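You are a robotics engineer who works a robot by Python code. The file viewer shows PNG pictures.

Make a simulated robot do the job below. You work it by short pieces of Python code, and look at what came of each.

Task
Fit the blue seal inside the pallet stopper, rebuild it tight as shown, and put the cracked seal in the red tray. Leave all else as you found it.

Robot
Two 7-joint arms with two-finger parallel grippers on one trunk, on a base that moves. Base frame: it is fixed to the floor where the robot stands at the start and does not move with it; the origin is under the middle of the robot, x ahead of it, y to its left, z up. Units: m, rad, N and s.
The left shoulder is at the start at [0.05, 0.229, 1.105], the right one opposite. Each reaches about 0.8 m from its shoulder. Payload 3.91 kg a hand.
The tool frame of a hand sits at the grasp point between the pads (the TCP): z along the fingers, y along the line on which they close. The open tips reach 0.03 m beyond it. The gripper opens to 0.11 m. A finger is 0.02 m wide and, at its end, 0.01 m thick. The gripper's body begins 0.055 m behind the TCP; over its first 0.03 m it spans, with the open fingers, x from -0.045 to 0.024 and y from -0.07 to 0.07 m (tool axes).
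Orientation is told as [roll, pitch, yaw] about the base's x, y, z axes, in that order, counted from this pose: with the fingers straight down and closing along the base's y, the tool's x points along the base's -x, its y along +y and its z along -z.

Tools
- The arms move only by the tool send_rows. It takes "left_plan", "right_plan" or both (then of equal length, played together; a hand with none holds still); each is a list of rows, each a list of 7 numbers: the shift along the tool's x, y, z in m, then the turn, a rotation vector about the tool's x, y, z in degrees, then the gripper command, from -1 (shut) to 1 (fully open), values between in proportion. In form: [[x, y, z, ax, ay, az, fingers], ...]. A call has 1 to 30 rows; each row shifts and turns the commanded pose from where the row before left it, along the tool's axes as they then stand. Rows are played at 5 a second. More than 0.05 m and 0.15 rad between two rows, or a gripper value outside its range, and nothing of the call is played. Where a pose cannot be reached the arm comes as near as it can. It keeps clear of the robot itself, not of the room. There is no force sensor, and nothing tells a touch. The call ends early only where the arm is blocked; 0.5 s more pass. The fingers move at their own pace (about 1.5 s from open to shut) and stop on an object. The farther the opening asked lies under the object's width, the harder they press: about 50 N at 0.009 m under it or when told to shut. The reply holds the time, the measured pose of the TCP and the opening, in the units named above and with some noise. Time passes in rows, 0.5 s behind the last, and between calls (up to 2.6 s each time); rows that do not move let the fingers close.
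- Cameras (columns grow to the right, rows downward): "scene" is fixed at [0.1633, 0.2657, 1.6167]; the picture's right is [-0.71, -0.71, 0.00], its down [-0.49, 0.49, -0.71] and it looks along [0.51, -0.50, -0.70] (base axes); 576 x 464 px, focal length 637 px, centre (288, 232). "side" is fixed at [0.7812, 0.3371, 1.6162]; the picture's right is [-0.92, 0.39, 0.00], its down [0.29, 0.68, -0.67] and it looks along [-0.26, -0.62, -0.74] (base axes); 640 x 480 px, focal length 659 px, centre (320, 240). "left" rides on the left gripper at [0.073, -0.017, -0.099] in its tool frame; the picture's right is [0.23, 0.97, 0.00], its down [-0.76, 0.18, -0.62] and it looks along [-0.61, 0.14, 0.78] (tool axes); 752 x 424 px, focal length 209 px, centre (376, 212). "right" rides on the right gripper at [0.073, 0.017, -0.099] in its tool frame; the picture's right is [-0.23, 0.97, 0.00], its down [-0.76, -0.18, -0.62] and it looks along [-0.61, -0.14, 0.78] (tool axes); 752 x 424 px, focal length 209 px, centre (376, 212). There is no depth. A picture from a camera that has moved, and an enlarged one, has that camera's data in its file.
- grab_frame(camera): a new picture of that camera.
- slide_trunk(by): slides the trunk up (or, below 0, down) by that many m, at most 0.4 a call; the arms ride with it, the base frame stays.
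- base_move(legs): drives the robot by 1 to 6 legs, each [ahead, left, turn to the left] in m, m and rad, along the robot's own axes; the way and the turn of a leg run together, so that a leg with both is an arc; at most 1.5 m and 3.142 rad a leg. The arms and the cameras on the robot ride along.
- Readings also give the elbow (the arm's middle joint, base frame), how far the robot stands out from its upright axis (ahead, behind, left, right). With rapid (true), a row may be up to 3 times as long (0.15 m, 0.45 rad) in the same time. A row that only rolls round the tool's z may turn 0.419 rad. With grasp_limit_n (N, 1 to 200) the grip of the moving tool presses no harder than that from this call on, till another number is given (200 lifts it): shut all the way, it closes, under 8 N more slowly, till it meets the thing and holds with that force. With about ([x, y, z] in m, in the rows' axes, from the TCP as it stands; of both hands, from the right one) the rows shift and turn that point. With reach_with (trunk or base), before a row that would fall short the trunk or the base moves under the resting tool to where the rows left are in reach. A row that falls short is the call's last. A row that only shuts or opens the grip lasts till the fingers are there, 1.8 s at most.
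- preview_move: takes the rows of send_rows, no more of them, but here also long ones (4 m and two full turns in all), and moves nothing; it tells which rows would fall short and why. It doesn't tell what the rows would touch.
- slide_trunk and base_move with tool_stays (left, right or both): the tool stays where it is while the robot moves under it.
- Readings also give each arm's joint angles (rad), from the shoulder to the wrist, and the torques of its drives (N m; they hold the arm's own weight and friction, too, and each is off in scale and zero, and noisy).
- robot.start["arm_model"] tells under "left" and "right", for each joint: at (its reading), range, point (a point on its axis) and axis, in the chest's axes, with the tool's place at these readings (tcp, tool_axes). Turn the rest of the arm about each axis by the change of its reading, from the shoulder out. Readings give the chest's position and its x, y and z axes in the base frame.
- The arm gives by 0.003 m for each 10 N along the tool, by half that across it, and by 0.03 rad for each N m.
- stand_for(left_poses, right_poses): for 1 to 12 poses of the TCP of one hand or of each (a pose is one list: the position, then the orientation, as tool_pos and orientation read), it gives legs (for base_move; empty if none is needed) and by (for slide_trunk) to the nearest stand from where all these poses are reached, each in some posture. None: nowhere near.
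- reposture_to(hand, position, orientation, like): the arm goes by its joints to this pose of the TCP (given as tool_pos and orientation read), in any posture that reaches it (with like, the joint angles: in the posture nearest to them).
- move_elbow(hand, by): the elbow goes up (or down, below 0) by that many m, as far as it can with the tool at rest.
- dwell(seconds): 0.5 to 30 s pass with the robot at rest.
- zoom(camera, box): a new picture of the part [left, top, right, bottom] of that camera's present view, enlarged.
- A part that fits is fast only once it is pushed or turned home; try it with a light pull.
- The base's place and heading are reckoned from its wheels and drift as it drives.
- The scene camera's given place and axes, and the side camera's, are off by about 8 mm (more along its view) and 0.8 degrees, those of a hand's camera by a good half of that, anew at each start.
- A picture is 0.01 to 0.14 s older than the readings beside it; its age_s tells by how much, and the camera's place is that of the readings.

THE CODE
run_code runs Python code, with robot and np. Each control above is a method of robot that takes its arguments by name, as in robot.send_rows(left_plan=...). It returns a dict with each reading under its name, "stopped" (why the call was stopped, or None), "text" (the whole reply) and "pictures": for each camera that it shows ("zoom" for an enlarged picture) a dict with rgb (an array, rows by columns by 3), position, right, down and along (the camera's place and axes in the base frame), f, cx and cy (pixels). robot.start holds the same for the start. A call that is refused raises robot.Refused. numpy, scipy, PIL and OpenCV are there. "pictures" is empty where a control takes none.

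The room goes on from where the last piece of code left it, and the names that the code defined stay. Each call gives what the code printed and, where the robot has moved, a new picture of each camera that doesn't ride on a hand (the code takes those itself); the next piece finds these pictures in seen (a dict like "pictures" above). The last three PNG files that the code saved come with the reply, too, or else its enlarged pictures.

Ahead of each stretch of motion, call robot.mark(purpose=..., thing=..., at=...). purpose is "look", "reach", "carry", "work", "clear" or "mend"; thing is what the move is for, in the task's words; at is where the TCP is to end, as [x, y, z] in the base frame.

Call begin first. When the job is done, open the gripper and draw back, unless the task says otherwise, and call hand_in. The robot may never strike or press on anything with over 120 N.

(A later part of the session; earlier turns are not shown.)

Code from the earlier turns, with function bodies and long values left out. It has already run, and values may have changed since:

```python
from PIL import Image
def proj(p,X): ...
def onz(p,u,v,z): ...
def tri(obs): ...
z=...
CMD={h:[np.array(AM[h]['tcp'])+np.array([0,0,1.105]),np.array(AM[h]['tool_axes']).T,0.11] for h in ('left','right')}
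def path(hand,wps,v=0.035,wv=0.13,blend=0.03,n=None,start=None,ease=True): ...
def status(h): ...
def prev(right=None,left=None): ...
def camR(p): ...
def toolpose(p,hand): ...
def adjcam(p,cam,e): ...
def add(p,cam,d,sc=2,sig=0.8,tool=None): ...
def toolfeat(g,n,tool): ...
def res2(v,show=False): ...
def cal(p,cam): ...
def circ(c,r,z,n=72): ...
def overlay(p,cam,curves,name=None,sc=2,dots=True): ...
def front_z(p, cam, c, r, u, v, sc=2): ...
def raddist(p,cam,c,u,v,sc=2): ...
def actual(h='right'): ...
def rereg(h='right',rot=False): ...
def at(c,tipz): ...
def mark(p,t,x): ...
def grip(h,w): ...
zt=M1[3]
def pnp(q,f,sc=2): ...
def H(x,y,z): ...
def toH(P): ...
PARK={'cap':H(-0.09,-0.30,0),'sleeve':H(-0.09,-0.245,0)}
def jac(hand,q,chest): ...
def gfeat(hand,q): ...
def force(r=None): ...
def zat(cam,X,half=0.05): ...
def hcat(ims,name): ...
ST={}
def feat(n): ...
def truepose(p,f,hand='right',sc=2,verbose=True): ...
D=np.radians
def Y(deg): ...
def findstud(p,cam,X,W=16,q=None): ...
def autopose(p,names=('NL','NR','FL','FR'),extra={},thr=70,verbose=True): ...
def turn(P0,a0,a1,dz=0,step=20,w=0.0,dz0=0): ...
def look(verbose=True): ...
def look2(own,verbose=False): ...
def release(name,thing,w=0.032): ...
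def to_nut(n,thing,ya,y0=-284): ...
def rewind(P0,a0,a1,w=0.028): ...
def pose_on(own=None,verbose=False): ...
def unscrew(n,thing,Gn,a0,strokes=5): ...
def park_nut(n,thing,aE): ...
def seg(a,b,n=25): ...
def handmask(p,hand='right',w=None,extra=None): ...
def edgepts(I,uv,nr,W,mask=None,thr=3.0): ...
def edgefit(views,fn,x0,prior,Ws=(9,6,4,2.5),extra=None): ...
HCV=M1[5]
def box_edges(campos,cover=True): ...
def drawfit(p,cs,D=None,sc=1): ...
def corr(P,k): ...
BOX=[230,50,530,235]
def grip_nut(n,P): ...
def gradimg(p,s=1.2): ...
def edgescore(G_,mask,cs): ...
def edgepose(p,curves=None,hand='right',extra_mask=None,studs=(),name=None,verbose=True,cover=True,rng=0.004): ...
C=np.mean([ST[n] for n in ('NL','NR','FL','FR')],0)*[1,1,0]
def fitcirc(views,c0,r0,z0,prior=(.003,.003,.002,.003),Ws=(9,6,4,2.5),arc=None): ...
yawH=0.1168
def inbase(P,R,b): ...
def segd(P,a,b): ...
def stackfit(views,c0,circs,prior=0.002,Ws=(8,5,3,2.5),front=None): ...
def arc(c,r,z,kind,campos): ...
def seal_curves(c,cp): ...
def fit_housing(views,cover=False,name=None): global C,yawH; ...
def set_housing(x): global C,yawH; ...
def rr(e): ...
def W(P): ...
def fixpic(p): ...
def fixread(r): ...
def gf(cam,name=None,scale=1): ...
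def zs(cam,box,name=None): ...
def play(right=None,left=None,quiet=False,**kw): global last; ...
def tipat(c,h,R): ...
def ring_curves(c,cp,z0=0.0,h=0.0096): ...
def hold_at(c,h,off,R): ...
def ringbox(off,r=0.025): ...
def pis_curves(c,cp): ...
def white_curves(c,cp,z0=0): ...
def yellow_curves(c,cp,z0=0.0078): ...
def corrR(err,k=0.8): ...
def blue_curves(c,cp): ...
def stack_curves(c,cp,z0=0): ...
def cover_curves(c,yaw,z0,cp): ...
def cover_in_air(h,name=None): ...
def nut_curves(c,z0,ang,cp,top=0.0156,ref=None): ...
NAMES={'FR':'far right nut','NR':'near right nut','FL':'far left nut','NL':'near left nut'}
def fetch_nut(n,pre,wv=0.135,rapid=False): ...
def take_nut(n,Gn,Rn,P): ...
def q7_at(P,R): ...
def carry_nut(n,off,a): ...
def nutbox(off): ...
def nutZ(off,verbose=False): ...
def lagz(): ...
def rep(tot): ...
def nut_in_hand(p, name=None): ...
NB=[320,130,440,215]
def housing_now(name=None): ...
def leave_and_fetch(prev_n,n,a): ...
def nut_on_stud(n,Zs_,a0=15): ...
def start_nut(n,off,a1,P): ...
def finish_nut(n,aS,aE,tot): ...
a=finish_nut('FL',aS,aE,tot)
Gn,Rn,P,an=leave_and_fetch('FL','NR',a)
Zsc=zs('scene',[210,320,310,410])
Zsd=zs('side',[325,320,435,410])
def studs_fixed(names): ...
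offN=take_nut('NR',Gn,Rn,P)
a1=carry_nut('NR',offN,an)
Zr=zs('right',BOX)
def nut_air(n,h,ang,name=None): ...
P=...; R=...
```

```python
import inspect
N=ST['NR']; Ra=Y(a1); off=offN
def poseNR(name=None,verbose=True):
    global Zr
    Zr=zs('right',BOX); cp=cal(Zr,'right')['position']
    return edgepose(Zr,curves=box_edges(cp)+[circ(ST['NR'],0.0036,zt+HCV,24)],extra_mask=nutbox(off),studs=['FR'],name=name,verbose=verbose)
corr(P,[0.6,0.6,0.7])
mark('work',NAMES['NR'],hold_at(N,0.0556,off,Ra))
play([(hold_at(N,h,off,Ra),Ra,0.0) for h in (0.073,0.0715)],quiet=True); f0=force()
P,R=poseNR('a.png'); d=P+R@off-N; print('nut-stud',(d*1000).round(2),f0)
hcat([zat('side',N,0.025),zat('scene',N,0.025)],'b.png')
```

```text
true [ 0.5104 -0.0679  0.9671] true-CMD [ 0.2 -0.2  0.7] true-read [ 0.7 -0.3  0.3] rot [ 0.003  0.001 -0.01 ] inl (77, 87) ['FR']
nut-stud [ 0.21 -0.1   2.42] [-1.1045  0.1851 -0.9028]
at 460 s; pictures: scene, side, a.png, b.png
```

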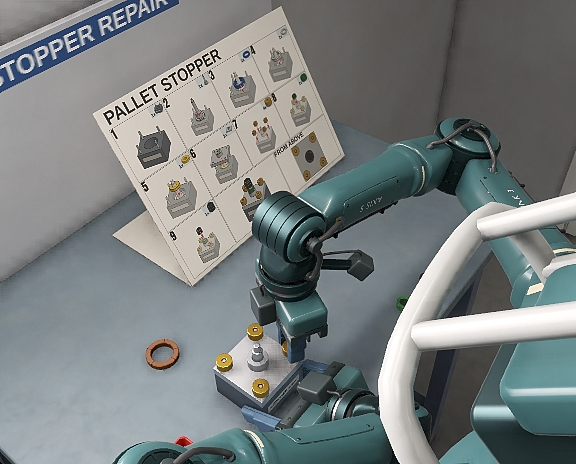

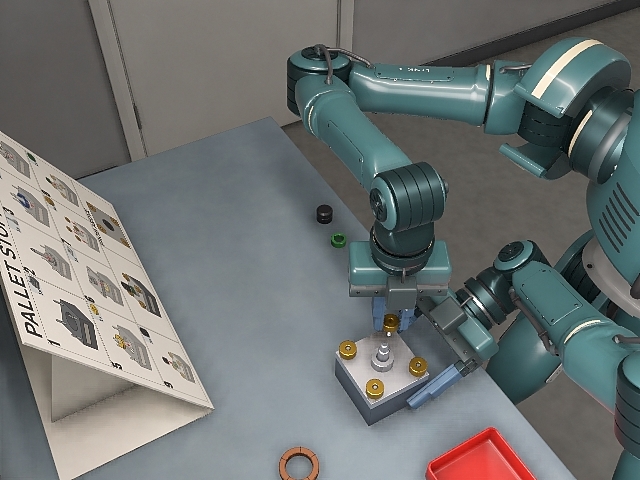

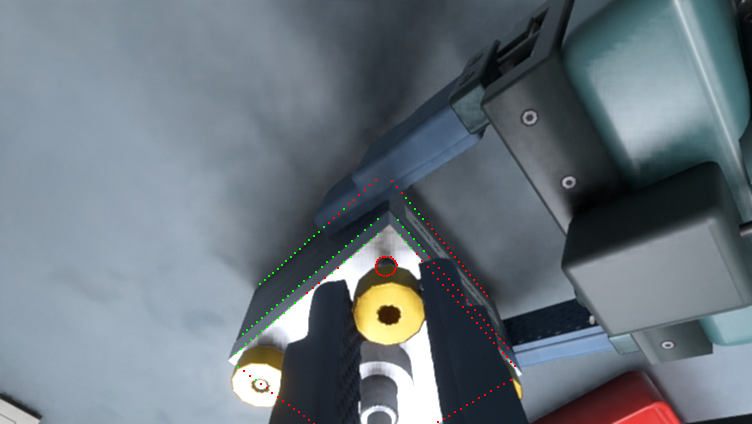

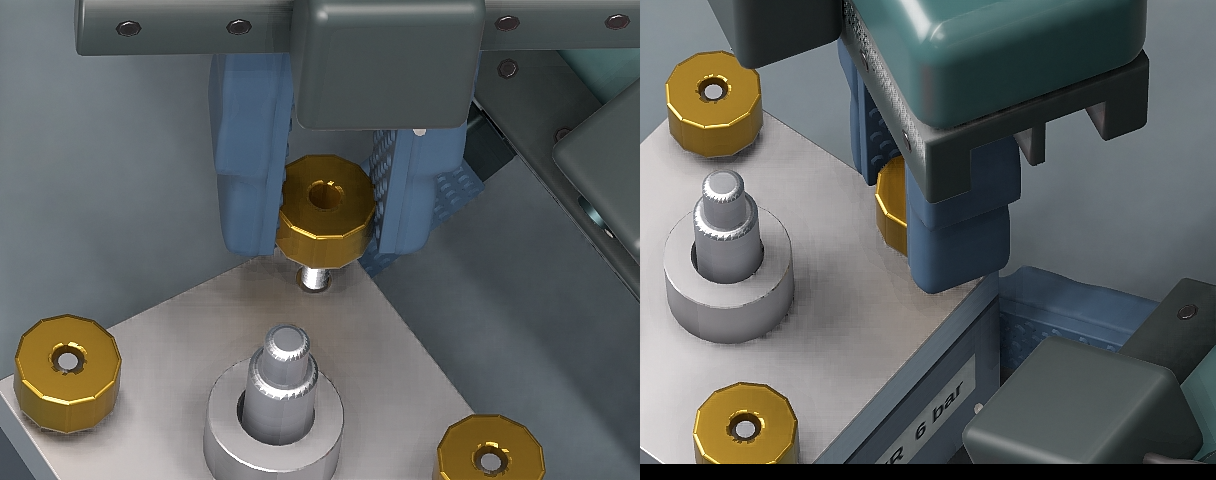

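```python
corr(P,[0.6,0.6,0.3])
play([(hold_at(N,h,off,Ra),Ra,0.0) for h in (0.0695,0.067,0.064,0.061,0.059,0.0578)],quiet=True)
P,R=poseNR('a.png'); z0=toH(P+R@off)*1000; print(f0.round(1),force().round(1),z0, toH(N)*1000)
hcat([zat('side',N,0.025),zat('scene',N,0.025)],'b.png')
```

```text
true [ 0.5098 -0.0683  0.9557] true-CMD [-0.4 -0.6  3.1] true-read [ 1.  -1.2  0. ] rot [-0.002 -0.    -0.01 ] inl (53, 60) ['FR']
[-1.1  0.2 -0.9] [-1.2 -4.1  8.2] [-31.4817 -31.6452  60.8651] [-31.0484 -31.0484  69.8   ]
at 462 s; pictures: scene, side, a.png, b.png
```

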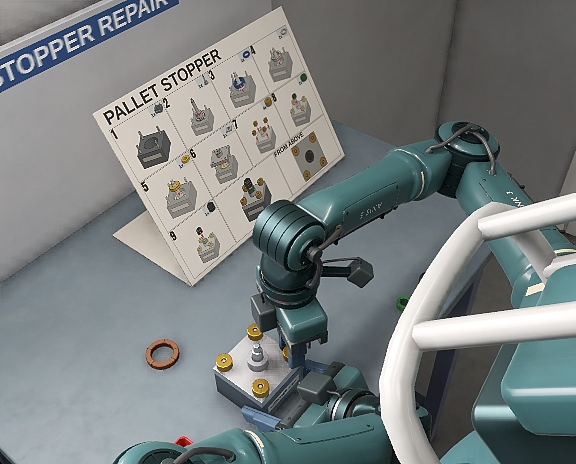

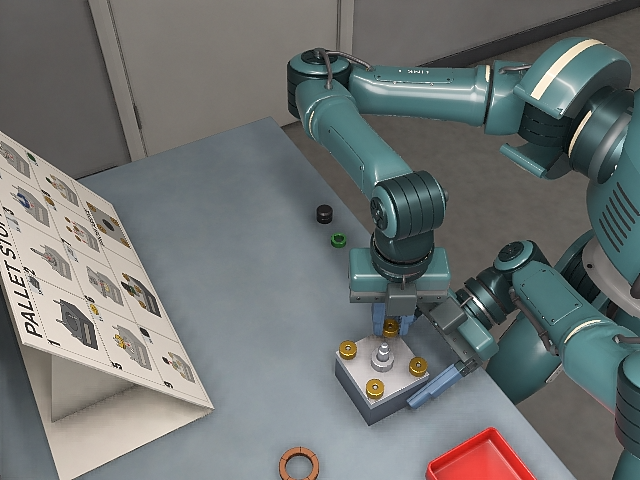

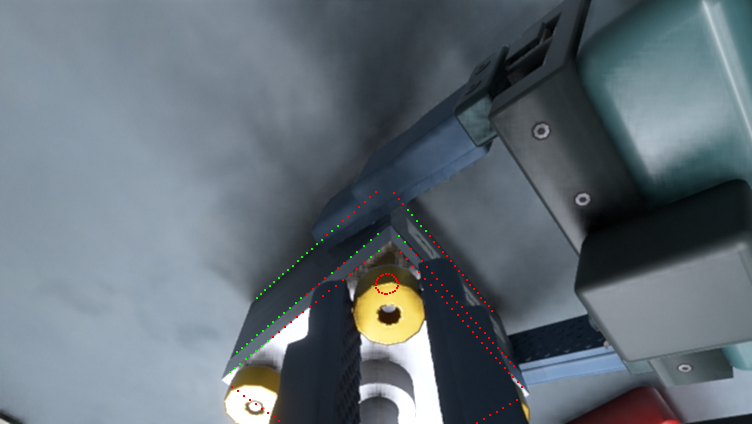

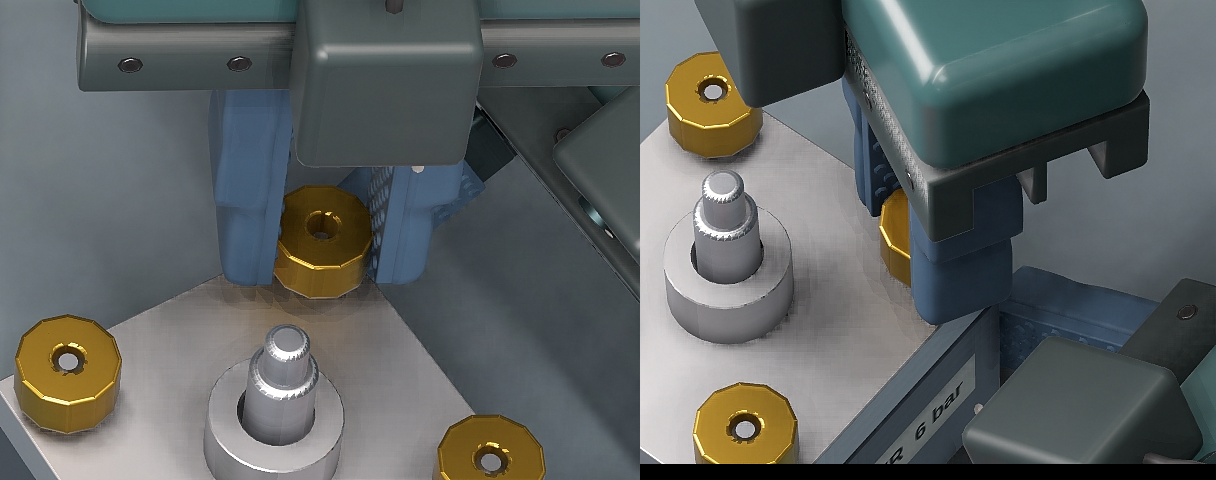

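```python
aS=a1+3.5; aE=aS-330
t=turn(np.zeros(3),a1,aE,dz=-0.001,step=22)
play([(hold_at(N,0.0577+p[2],off,R_),R_,0.0) for p,R_,w in t],rapid=True,quiet=True); tot=a1-aE; rep(tot)
P,R=poseNR('a.png'); z1=toH(P+R@off)*1000; print(z0,z1)
hcat([zat('side',N,0.025),zat('scene',N,0.025)],'b.png')
```

```text
326 F [-0.8 -1.3  4.4] tau7 0.07 lag -0.0034 open 0.0201 q7 2.906 z 0.955
true [ 0.5106 -0.0679  0.9542] true-CMD [ 0.2 -0.2  2.6] true-read [ 1.3 -0.5 -0.8] rot [-0.001 -0.003 -0.002] inl (79, 93) ['FR']
[-31.4817 -31.6452  60.8651] [-30.8268 -31.3407  59.3317]
at 465 s; pictures: scene, side, a.png, b.png
```

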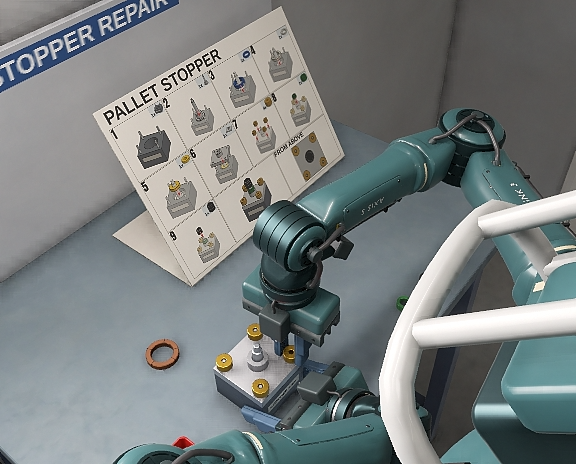

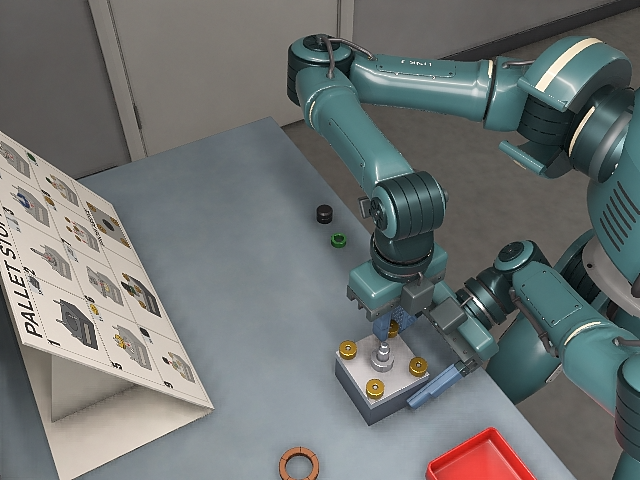

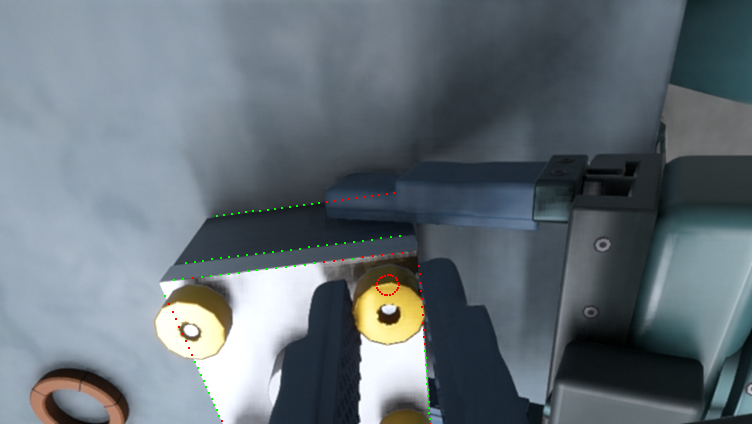

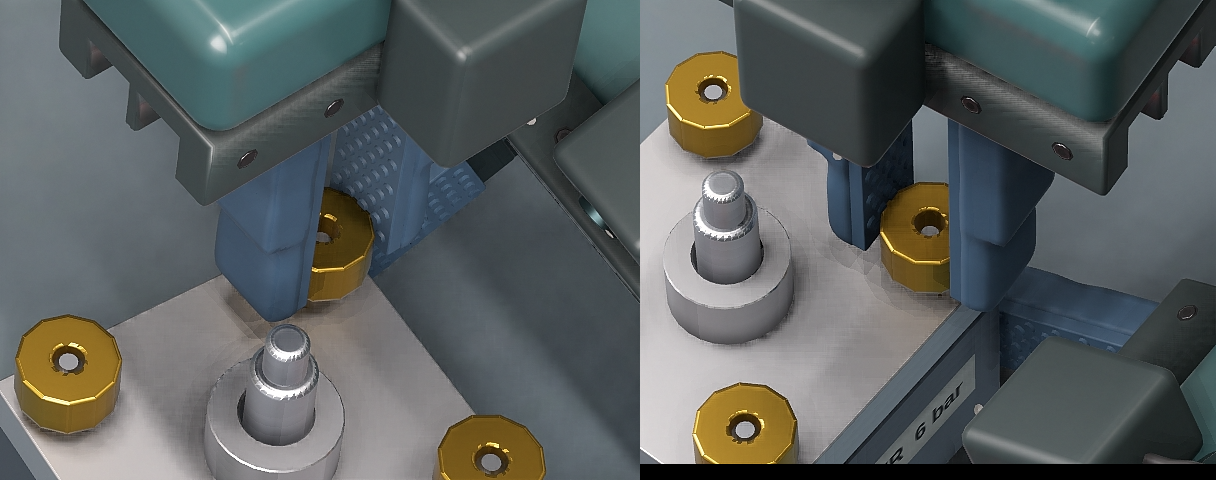

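```python
a=finish_nut('NR',aS,aE,tot); print(a)
hcat([zat('side',N,0.04),zat('scene',N,0.04)],'c.png')
```

```text
656 F [-1.6  1.4  5.8] tau7 0.03 lag -0.0124 open 0.0201 q7 2.913 z 0.9537
986 F [-2.1  0.   3.7] tau7 0.06 lag -0.0094 open 0.0201 q7 2.911 z 0.9529
1316 F [-1.7 -2.9  4.6] tau7 0.05 lag -0.0054 open 0.0201 q7 2.911 z 0.9527
grip angle 1.9
1491 F [-2.  -1.3  0.7] tau7 0.35 lag -0.0002 open 0.0204 q7 0.194 z 0.9526
(array([  0.2,   0.3,  12.1, -35.3]), (43, 60)) slip 10.2
final nut angle 23.35500919542912
-108.74499080457088
at 495 s; pictures: scene, side, b.png, c.png
```

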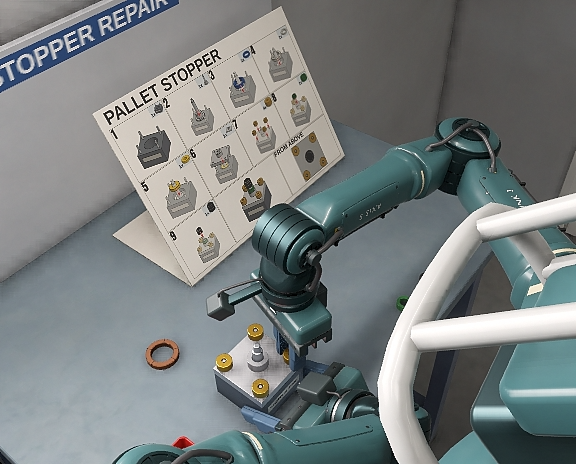

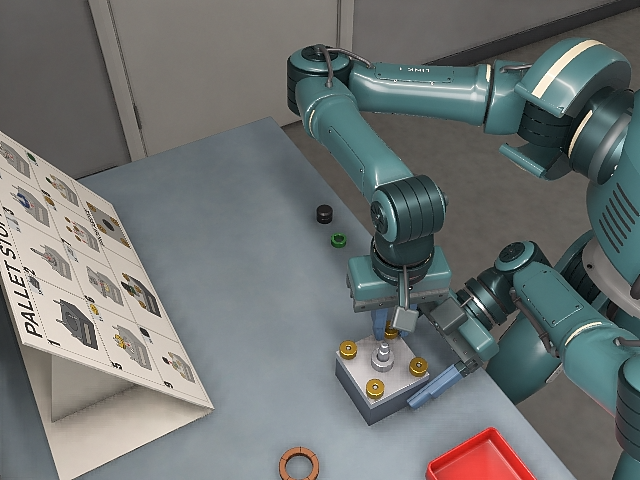

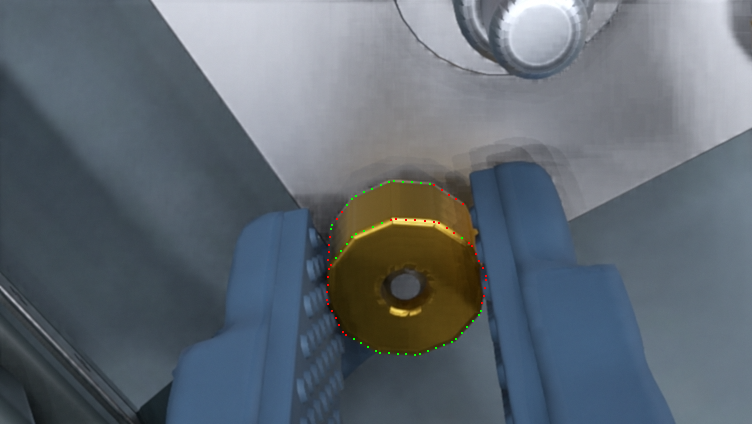

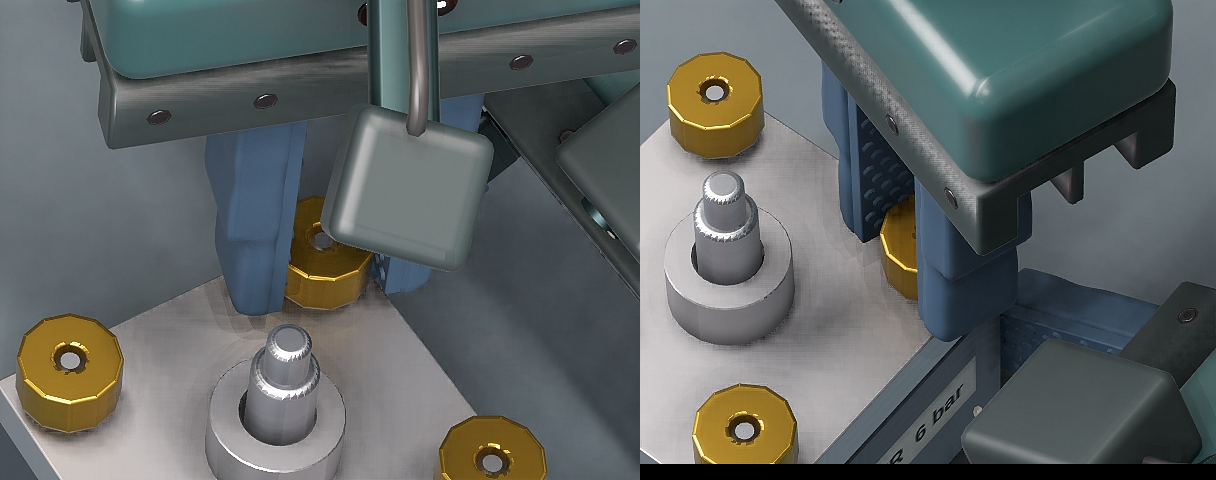

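```python
for k,v in PARK.items():
    if k.endswith('_cmd'): print(k,v[0],np.degrees(np.arctan2(-v[1][1,0],-v[1][0,0])-yawH).round(1),v[2])
    else: print(k,v)
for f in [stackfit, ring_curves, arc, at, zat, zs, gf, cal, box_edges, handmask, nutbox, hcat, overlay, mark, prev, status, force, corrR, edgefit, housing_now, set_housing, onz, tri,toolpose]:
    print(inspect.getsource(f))
print(BOX,NB)
z=zs('scene',[90,5,350,290]); Image.fromarray(z['rgb']).resize((z['rgb'].shape[1]*2,z['rgb'].shape[0]*2),Image.LANCZOS).save('a.png')
hcat([zat('side',np.array([0.483,-0.312,zt+0.01]),0.05),zat('scene',np.array([0.483,-0.29,zt+0.01]),0.04)],'b.png')
```

```text
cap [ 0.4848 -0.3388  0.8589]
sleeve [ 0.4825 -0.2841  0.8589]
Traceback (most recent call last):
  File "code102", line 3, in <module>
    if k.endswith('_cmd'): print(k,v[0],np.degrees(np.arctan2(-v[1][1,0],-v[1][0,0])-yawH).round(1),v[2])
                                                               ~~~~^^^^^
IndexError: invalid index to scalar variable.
at 495 s; pictures: none, as the robot has not moved
```

```python
for k,v in PARK.items():
    print(k,v if not isinstance(v,tuple) else (v[0],np.degrees(np.arctan2(-v[1][1,0],-v[1][0,0])-yawH).round(1),v[2]))
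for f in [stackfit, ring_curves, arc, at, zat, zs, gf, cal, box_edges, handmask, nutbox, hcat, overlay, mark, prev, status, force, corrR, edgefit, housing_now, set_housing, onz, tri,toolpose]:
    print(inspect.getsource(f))
print(BOX,NB)
z=zs('scene',[90,5,350,290]); Image.fromarray(z['rgb']).resize((z['rgb'].shape[1]*2,z['rgb'].shape[0]*2),Image.LANCZOS).save('a.png')
hcat([zat('side',np.array([0.483,-0.312,zt+0.01]),0.05),zat('scene',np.array([0.483,-0.29,zt+0.01]),0.04)],'b.png')
```

```text
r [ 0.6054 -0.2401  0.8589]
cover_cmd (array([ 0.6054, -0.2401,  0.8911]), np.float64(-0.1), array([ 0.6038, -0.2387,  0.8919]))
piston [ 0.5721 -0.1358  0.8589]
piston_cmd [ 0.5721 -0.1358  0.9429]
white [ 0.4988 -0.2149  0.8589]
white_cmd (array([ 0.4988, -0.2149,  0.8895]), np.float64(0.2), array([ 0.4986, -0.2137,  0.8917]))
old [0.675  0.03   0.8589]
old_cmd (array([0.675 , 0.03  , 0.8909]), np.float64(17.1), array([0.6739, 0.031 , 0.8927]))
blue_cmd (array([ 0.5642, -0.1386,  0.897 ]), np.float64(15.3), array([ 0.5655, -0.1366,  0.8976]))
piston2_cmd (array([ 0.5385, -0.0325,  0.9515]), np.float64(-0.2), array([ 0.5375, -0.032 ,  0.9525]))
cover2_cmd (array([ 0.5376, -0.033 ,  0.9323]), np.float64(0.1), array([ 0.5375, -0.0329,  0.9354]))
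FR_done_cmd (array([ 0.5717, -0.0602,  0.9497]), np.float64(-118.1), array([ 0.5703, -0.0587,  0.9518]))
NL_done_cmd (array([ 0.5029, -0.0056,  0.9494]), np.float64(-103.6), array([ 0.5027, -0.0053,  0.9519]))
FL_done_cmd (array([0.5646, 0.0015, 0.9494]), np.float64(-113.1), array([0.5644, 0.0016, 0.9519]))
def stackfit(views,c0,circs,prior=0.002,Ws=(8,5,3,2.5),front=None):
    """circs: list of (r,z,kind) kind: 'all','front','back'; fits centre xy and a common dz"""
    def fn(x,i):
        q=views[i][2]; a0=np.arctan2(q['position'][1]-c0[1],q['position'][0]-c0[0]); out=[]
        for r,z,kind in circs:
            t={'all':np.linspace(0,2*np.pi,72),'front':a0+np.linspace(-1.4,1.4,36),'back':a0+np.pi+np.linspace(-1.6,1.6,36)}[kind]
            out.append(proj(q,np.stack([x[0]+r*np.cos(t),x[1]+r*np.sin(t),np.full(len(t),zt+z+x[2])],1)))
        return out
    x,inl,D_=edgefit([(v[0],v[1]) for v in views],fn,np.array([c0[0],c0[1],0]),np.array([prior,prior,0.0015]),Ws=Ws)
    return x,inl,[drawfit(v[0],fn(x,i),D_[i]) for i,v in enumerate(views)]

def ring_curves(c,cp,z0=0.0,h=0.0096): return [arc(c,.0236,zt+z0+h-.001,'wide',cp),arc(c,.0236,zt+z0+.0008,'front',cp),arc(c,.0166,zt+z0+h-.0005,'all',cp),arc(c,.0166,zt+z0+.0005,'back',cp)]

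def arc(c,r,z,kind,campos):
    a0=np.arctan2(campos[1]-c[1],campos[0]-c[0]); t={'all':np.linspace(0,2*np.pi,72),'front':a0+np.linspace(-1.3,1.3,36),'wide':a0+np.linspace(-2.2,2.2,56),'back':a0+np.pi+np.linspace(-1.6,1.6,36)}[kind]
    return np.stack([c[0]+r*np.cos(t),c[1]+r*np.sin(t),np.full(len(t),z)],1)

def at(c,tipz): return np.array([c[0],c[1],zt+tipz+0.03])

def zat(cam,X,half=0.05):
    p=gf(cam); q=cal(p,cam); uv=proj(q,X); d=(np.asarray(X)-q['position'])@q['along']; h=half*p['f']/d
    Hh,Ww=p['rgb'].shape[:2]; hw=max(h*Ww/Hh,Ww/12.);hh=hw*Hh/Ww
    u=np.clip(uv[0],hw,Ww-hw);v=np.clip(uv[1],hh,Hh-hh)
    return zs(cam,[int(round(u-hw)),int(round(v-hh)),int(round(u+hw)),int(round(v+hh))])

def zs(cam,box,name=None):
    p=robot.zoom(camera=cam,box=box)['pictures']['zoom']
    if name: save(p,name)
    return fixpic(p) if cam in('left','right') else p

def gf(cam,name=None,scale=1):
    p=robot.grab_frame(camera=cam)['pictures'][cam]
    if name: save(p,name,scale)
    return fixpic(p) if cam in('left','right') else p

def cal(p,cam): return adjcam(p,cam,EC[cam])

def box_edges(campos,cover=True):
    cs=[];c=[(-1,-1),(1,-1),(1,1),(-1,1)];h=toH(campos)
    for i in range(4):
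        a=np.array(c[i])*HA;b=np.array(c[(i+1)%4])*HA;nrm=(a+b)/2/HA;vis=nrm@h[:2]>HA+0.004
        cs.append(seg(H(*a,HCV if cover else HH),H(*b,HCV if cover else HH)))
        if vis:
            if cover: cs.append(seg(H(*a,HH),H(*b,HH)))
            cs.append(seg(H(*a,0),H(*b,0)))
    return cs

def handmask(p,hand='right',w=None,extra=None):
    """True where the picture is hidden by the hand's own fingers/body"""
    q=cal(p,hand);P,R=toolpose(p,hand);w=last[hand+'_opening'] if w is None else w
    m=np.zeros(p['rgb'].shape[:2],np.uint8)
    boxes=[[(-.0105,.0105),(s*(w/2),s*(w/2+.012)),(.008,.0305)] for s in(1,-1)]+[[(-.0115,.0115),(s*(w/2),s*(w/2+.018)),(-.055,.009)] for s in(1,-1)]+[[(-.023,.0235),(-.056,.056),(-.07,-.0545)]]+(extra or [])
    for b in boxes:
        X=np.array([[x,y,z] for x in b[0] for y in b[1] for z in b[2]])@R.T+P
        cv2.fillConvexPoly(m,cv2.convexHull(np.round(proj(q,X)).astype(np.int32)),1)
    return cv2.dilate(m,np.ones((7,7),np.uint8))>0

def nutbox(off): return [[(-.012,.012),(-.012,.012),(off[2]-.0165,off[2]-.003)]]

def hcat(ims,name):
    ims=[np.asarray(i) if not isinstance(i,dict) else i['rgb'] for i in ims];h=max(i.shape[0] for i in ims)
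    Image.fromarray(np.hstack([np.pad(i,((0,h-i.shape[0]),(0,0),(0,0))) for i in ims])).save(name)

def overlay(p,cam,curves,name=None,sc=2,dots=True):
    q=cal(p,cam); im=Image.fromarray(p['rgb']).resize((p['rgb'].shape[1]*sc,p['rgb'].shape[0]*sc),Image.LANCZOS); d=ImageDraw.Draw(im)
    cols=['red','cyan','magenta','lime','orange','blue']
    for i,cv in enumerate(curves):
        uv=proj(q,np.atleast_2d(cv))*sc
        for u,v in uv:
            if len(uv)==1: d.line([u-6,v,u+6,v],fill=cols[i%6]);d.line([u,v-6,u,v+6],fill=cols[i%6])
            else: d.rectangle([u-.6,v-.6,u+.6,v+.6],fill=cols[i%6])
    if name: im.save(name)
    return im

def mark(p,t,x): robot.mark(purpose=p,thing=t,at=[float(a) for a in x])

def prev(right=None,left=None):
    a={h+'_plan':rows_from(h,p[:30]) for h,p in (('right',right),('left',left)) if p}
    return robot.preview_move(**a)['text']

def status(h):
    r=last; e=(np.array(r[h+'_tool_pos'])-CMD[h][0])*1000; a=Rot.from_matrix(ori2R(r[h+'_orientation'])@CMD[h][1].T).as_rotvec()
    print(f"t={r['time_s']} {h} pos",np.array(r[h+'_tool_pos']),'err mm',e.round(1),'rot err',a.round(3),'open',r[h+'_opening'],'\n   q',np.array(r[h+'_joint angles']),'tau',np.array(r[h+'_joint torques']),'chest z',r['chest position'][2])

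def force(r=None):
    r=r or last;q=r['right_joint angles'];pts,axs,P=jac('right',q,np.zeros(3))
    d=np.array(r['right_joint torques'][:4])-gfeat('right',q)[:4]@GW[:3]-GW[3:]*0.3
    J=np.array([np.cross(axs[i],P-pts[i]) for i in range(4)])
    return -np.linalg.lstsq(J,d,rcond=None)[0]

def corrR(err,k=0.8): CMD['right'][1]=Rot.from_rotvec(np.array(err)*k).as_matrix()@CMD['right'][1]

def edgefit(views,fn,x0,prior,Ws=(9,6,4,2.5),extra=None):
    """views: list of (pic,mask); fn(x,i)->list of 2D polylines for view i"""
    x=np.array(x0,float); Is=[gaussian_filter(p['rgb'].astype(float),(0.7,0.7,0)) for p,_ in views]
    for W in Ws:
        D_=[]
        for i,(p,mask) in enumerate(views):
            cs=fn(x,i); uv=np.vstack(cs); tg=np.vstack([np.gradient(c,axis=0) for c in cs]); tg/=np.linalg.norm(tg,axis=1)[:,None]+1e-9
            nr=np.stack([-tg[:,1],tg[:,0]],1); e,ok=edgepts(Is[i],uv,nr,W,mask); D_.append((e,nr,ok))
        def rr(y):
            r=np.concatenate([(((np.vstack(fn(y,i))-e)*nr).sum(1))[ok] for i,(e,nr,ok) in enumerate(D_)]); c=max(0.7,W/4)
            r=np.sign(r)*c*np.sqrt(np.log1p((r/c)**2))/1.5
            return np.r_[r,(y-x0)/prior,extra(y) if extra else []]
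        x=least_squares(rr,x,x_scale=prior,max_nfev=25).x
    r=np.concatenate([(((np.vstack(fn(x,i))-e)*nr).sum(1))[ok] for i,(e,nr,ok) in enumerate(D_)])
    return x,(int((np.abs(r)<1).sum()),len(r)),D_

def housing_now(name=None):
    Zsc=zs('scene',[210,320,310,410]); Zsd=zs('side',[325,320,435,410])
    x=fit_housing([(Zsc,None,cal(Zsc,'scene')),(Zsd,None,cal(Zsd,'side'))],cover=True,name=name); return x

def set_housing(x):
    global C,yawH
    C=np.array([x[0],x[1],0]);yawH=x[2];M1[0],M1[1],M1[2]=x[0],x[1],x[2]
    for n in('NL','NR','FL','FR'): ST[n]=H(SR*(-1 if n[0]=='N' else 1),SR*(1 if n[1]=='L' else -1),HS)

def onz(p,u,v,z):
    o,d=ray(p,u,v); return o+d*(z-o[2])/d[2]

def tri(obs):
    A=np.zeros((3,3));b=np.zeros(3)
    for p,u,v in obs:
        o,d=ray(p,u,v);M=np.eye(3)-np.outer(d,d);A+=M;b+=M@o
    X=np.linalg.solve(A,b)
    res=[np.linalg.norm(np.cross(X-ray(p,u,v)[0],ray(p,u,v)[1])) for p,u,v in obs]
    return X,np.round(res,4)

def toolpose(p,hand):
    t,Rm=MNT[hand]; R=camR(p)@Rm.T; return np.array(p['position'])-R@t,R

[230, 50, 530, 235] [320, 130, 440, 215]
at 495 s; pictures: a.png, b.png
```

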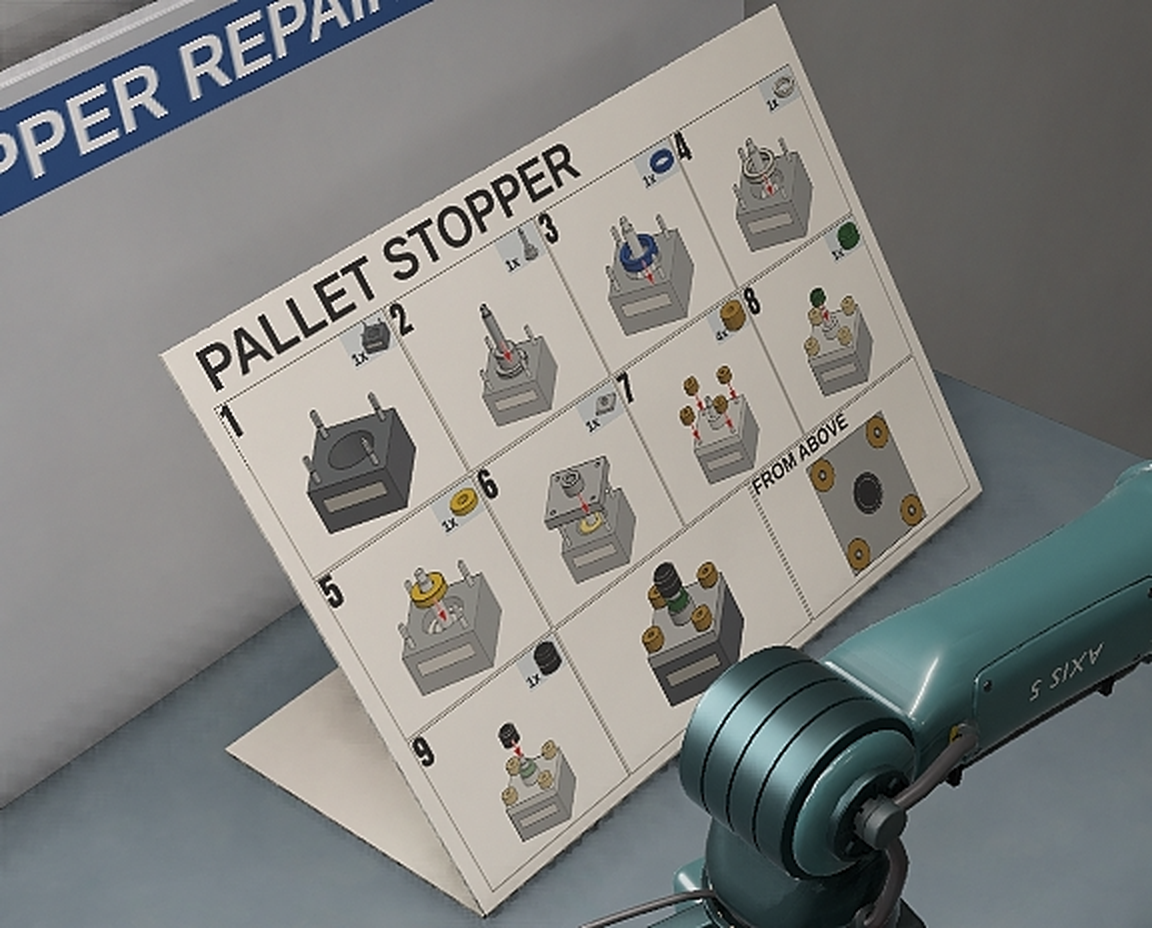

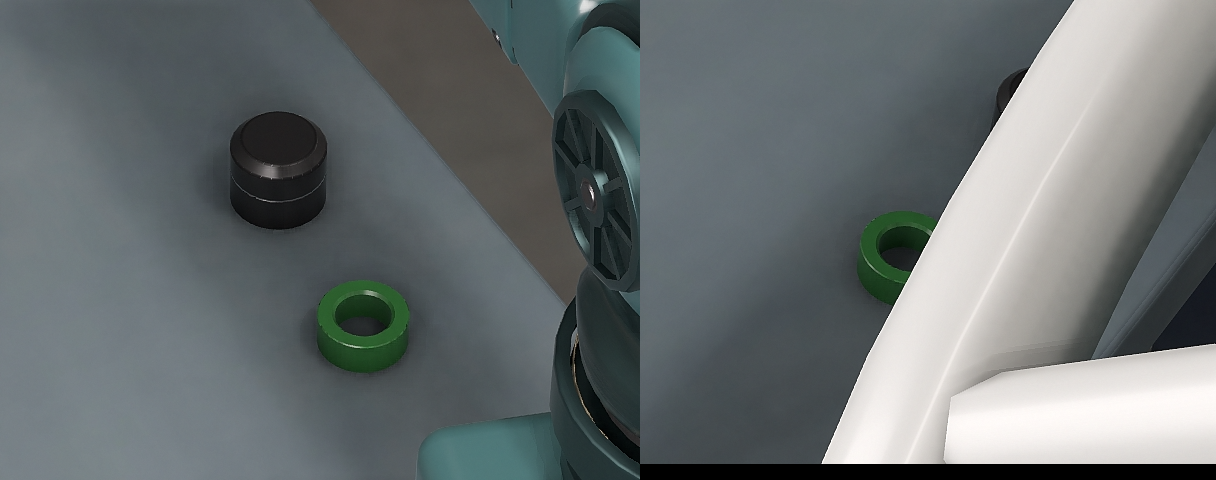

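```python
Zs=zs('side',[285,188,392,268]); qs=cal(Zs,'side')
def fit_sleeve(Z,q,c0):
    def fn(x,i):
        return [proj(q,arc(x[:2],x[2],zt+x[4]-0.0005,'back',q['position'])),proj(q,arc(x[:2],x[2],zt+0.0005,'front',q['position'])),proj(q,arc(x[:2],x[3],zt+x[4],'all',q['position'])),proj(q,arc(x[:2],x[3]-0.0004,zt+0.0003,'back',q['position'])[10:-10])]
    x,inl,D_=edgefit([(Z,None)],fn,np.array([c0[0],c0[1],0.0118,0.0076,0.010]),np.array([.003,.003,.0005,.0006,.0008]),Ws=(9,6,4,2.5))
    return x,inl,drawfit(Z,fn(x,0),D_[0])
xs,inl,im1=fit_sleeve(Zs,qs,[0.483,-0.285]); print(xs,inl)
def fit_cap(Z,q,c0):
    def fn(x,i):
        return [proj(q,arc(x[:2],x[2],zt+0.0005,'front',q['position'])),proj(q,arc(x[:2],x[2],zt+x[4],'front',q['position'])),proj(q,arc(x[:2],x[5],zt+x[3],'back',q['position'])[6:-6])]
    x,inl,D_=edgefit([(Z,None)],fn,np.array([c0[0],c0[1],0.013,0.0215,0.0195,0.0105]),np.array([.003,.003,.0005,.0008,.001,.001]),Ws=(9,6,4,2.5))
    return x,inl,drawfit(Z,fn(x,0),D_[0])
xc,inl,im2=fit_cap(Zs,qs,[0.483,-0.340]); print(xc,inl)
hcat([im1,im2],'a.png')
S=np.array([xs[0],xs[1],zt])
Pc,Rc,_=CMD['right']
pl=path('right',[(Pc+[0,0,0.055],None,0.032),(at(S,0.10)+[0.01,0.08,0],Y(-90),0.04),(at(S,0.03),Y(-90),0.042)],v=[0.025,0.045,0.035],start=[Pc,Rc,0.032])
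print(len(pl),prev(pl))
```

```text
[ 0.4835 -0.2839  0.0125  0.0074  0.0086] (137, 160)
[ 0.4836 -0.3399  0.013   0.0216  0.0199  0.0105] (92, 96)
10 every row is in reach
at 495 s; pictures: scene, side, a.png
```

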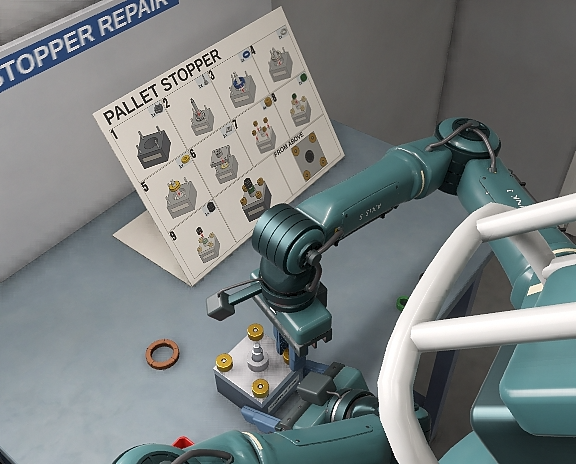

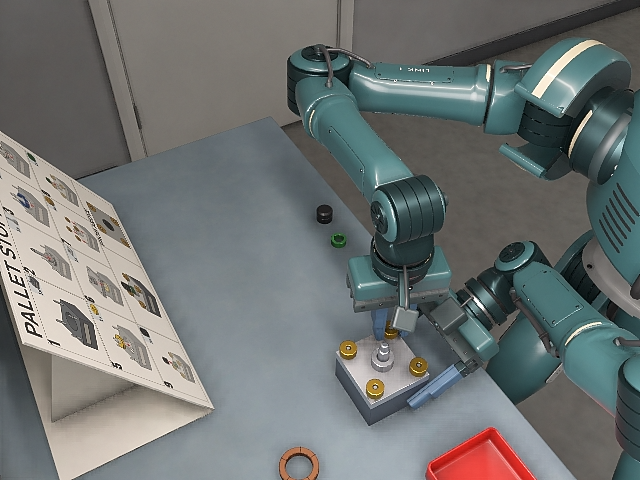

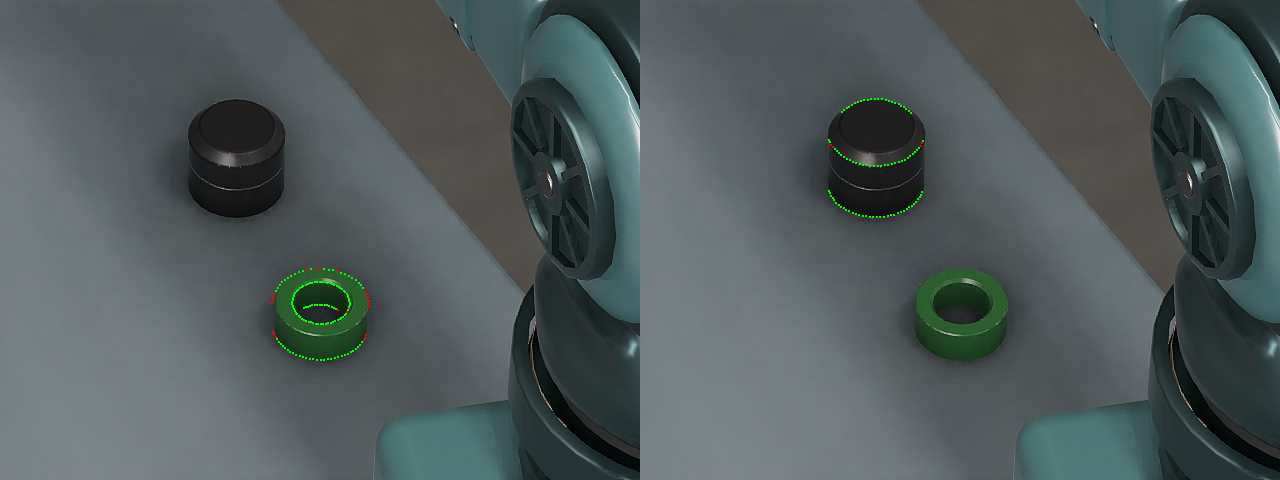

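```python
release('NR_done',NAMES['NR'],0.032)
S=np.array([0.4835,-0.2843,zt])
Pc,Rc,_=CMD['right']
mark('reach','green sleeve',at(S,0.003))
pl=path('right',[(Pc+[0,0,0.05],None,0.032),(at(S,0.085)+[0.005,0.05,0],Y(-90),0.042),(at(S,0.022),Y(-90),0.042)],v=[0.022,0.04,0.025],blend=0.035)
print(np.array([np.r_[toH(p[0])] for p in pl]).round(3))
play(pl)
Zr=zs('right',BOX); q=cal(Zr,'right'); m=handmask(Zr,'right')
def sleeve_curves(c,cp,z0=0.0): return [arc(c,.012,zt+z0+0.0093,'wide',cp),arc(c,.012,zt+z0+0.0005,'front',cp),arc(c,.0076,zt+z0+0.0095,'all',cp),arc(c,.0074,zt+z0+0.0004,'back',cp)[6:-6]]
overlay(Zr,'right',sleeve_curves(S,q['position']),'a.png')
```

```text
[[-0.031 -0.031  0.1  ]
 [-0.031 -0.031  0.117]
 [-0.034 -0.042  0.137]
 [-0.043 -0.079  0.133]
 [-0.052 -0.117  0.127]
 [-0.062 -0.155  0.121]
 [-0.07  -0.191  0.11 ]
 [-0.075 -0.21   0.095]
 [-0.078 -0.225  0.076]
 [-0.081 -0.237  0.061]
 [-0.082 -0.244  0.052]]
t=498.2 right pos [ 0.4828 -0.2837  0.9122] err mm [-0.7  0.6  1.3] rot err [ 0.001  0.006 -0.009] open 0.0422 
   q [ 1.396  1.733 -1.421  2.332 -1.56   1.538 -0.78 ] tau [ 2.89  1.74  4.33  0.63 -0.11 -0.07  0.  ] chest z 1.1038
at 498 s; pictures: scene, side, a.png
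```

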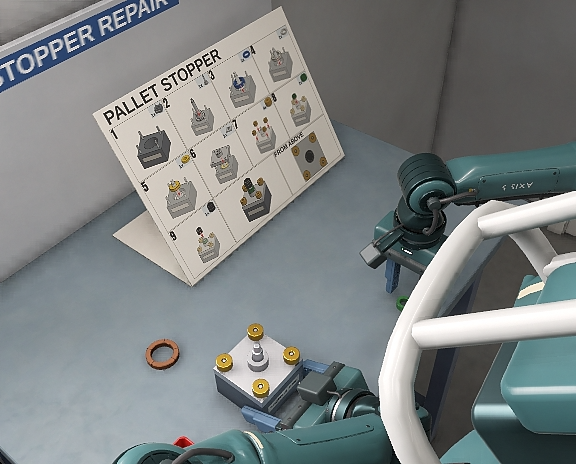

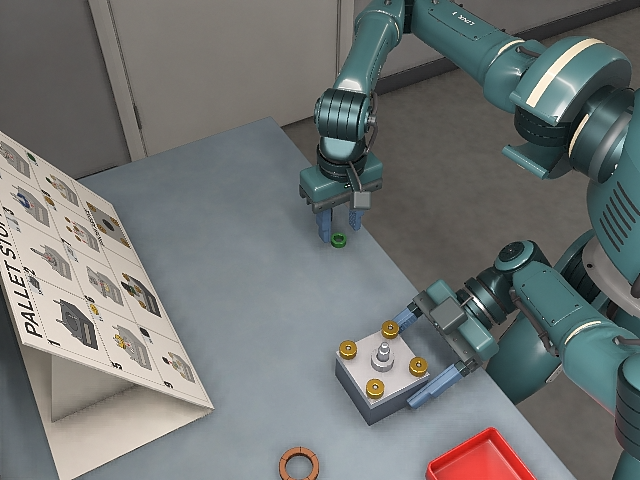

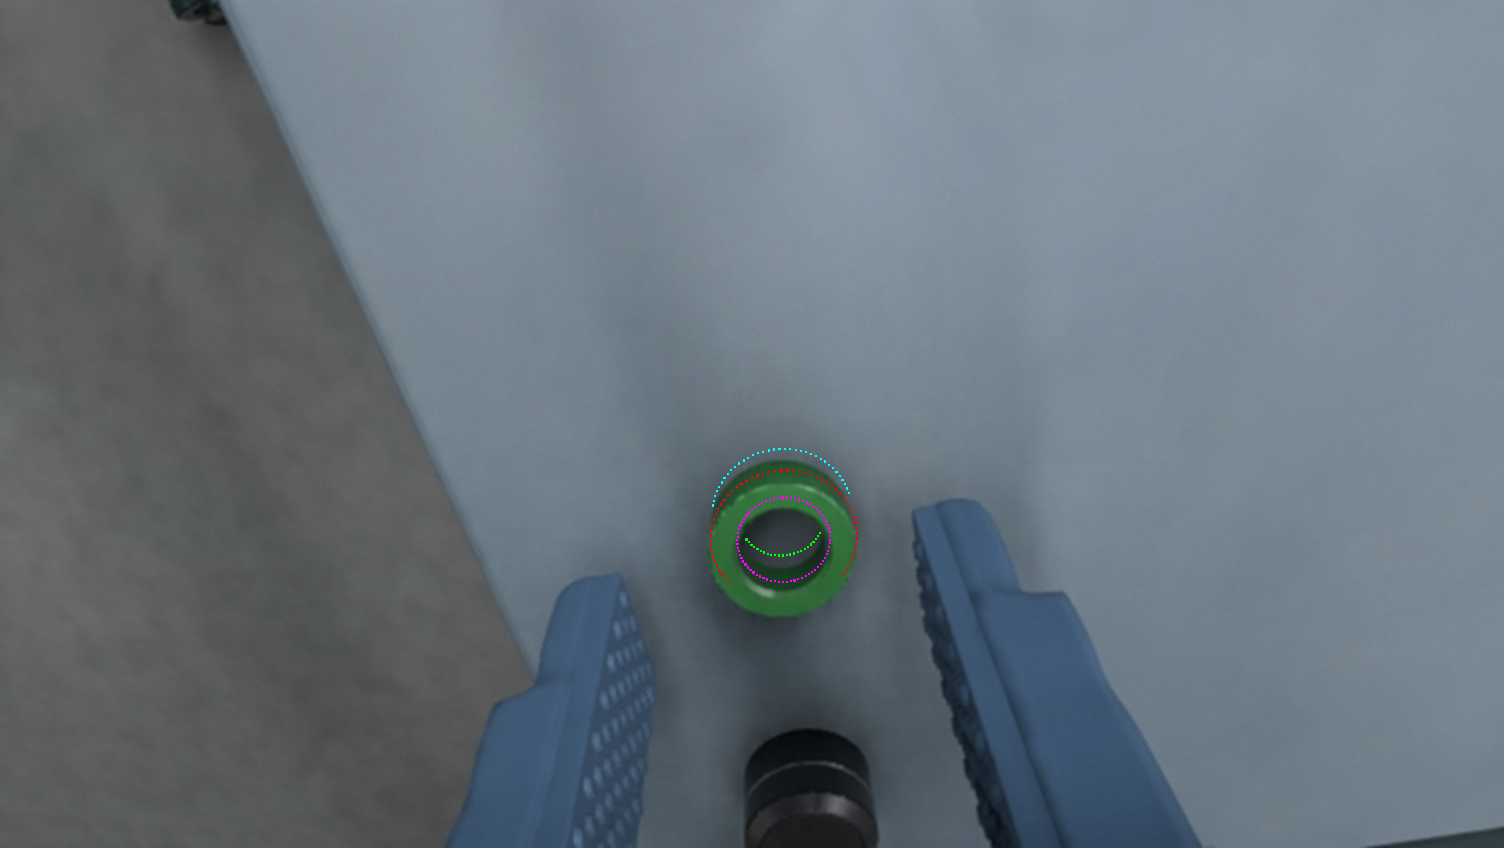

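```python
def fit_curves(Z,q,mask,cfun,c0,prior=(.003,.003,.001),Ws=(9,6,4,2.5)):
    def fn(x,i): return [proj(q,c) for c in cfun(x[:2],q['position'],x[2])]
    x,inl,D_=edgefit([(Z,mask)],fn,np.array([c0[0],c0[1],0.0]),np.array(prior),Ws=Ws)
    return x,inl,drawfit(Z,fn(x,0),D_[0])
x,inl,im=fit_curves(Zr,q,m,sleeve_curves,[0.4835,-0.2862]); print(x,inl); im.save('a.png')
Pt,Rt=toolpose(Zr,'right'); print('sleeve in tool',Rt.T@(np.array([x[0],x[1],zt+x[2]])-Pt), Pt)
print(C,yawH); hx=housing_now('b.png'); print(hx)
hcat([zat('side',ST['rod']-[0,0,0.02],0.045),zat('scene',ST['rod']-[0,0,0.02],0.045)],'c.png')
```

```text
[ 0.4832 -0.2861  0.0002] (157, 188)
sleeve in tool [-0.0004  0.0017  0.0547] [ 0.4817 -0.2859  0.9139]
[ 0.5376 -0.0329  0.    ] 0.11317414954166355
housing [ 0.5373 -0.033   0.1108 -0.0003 -0.0017  0.0063] (193, 220)
[ 0.5373 -0.033   0.1108 -0.0003 -0.0017  0.0063]
at 498 s; pictures: a.png, b.png, c.png
```

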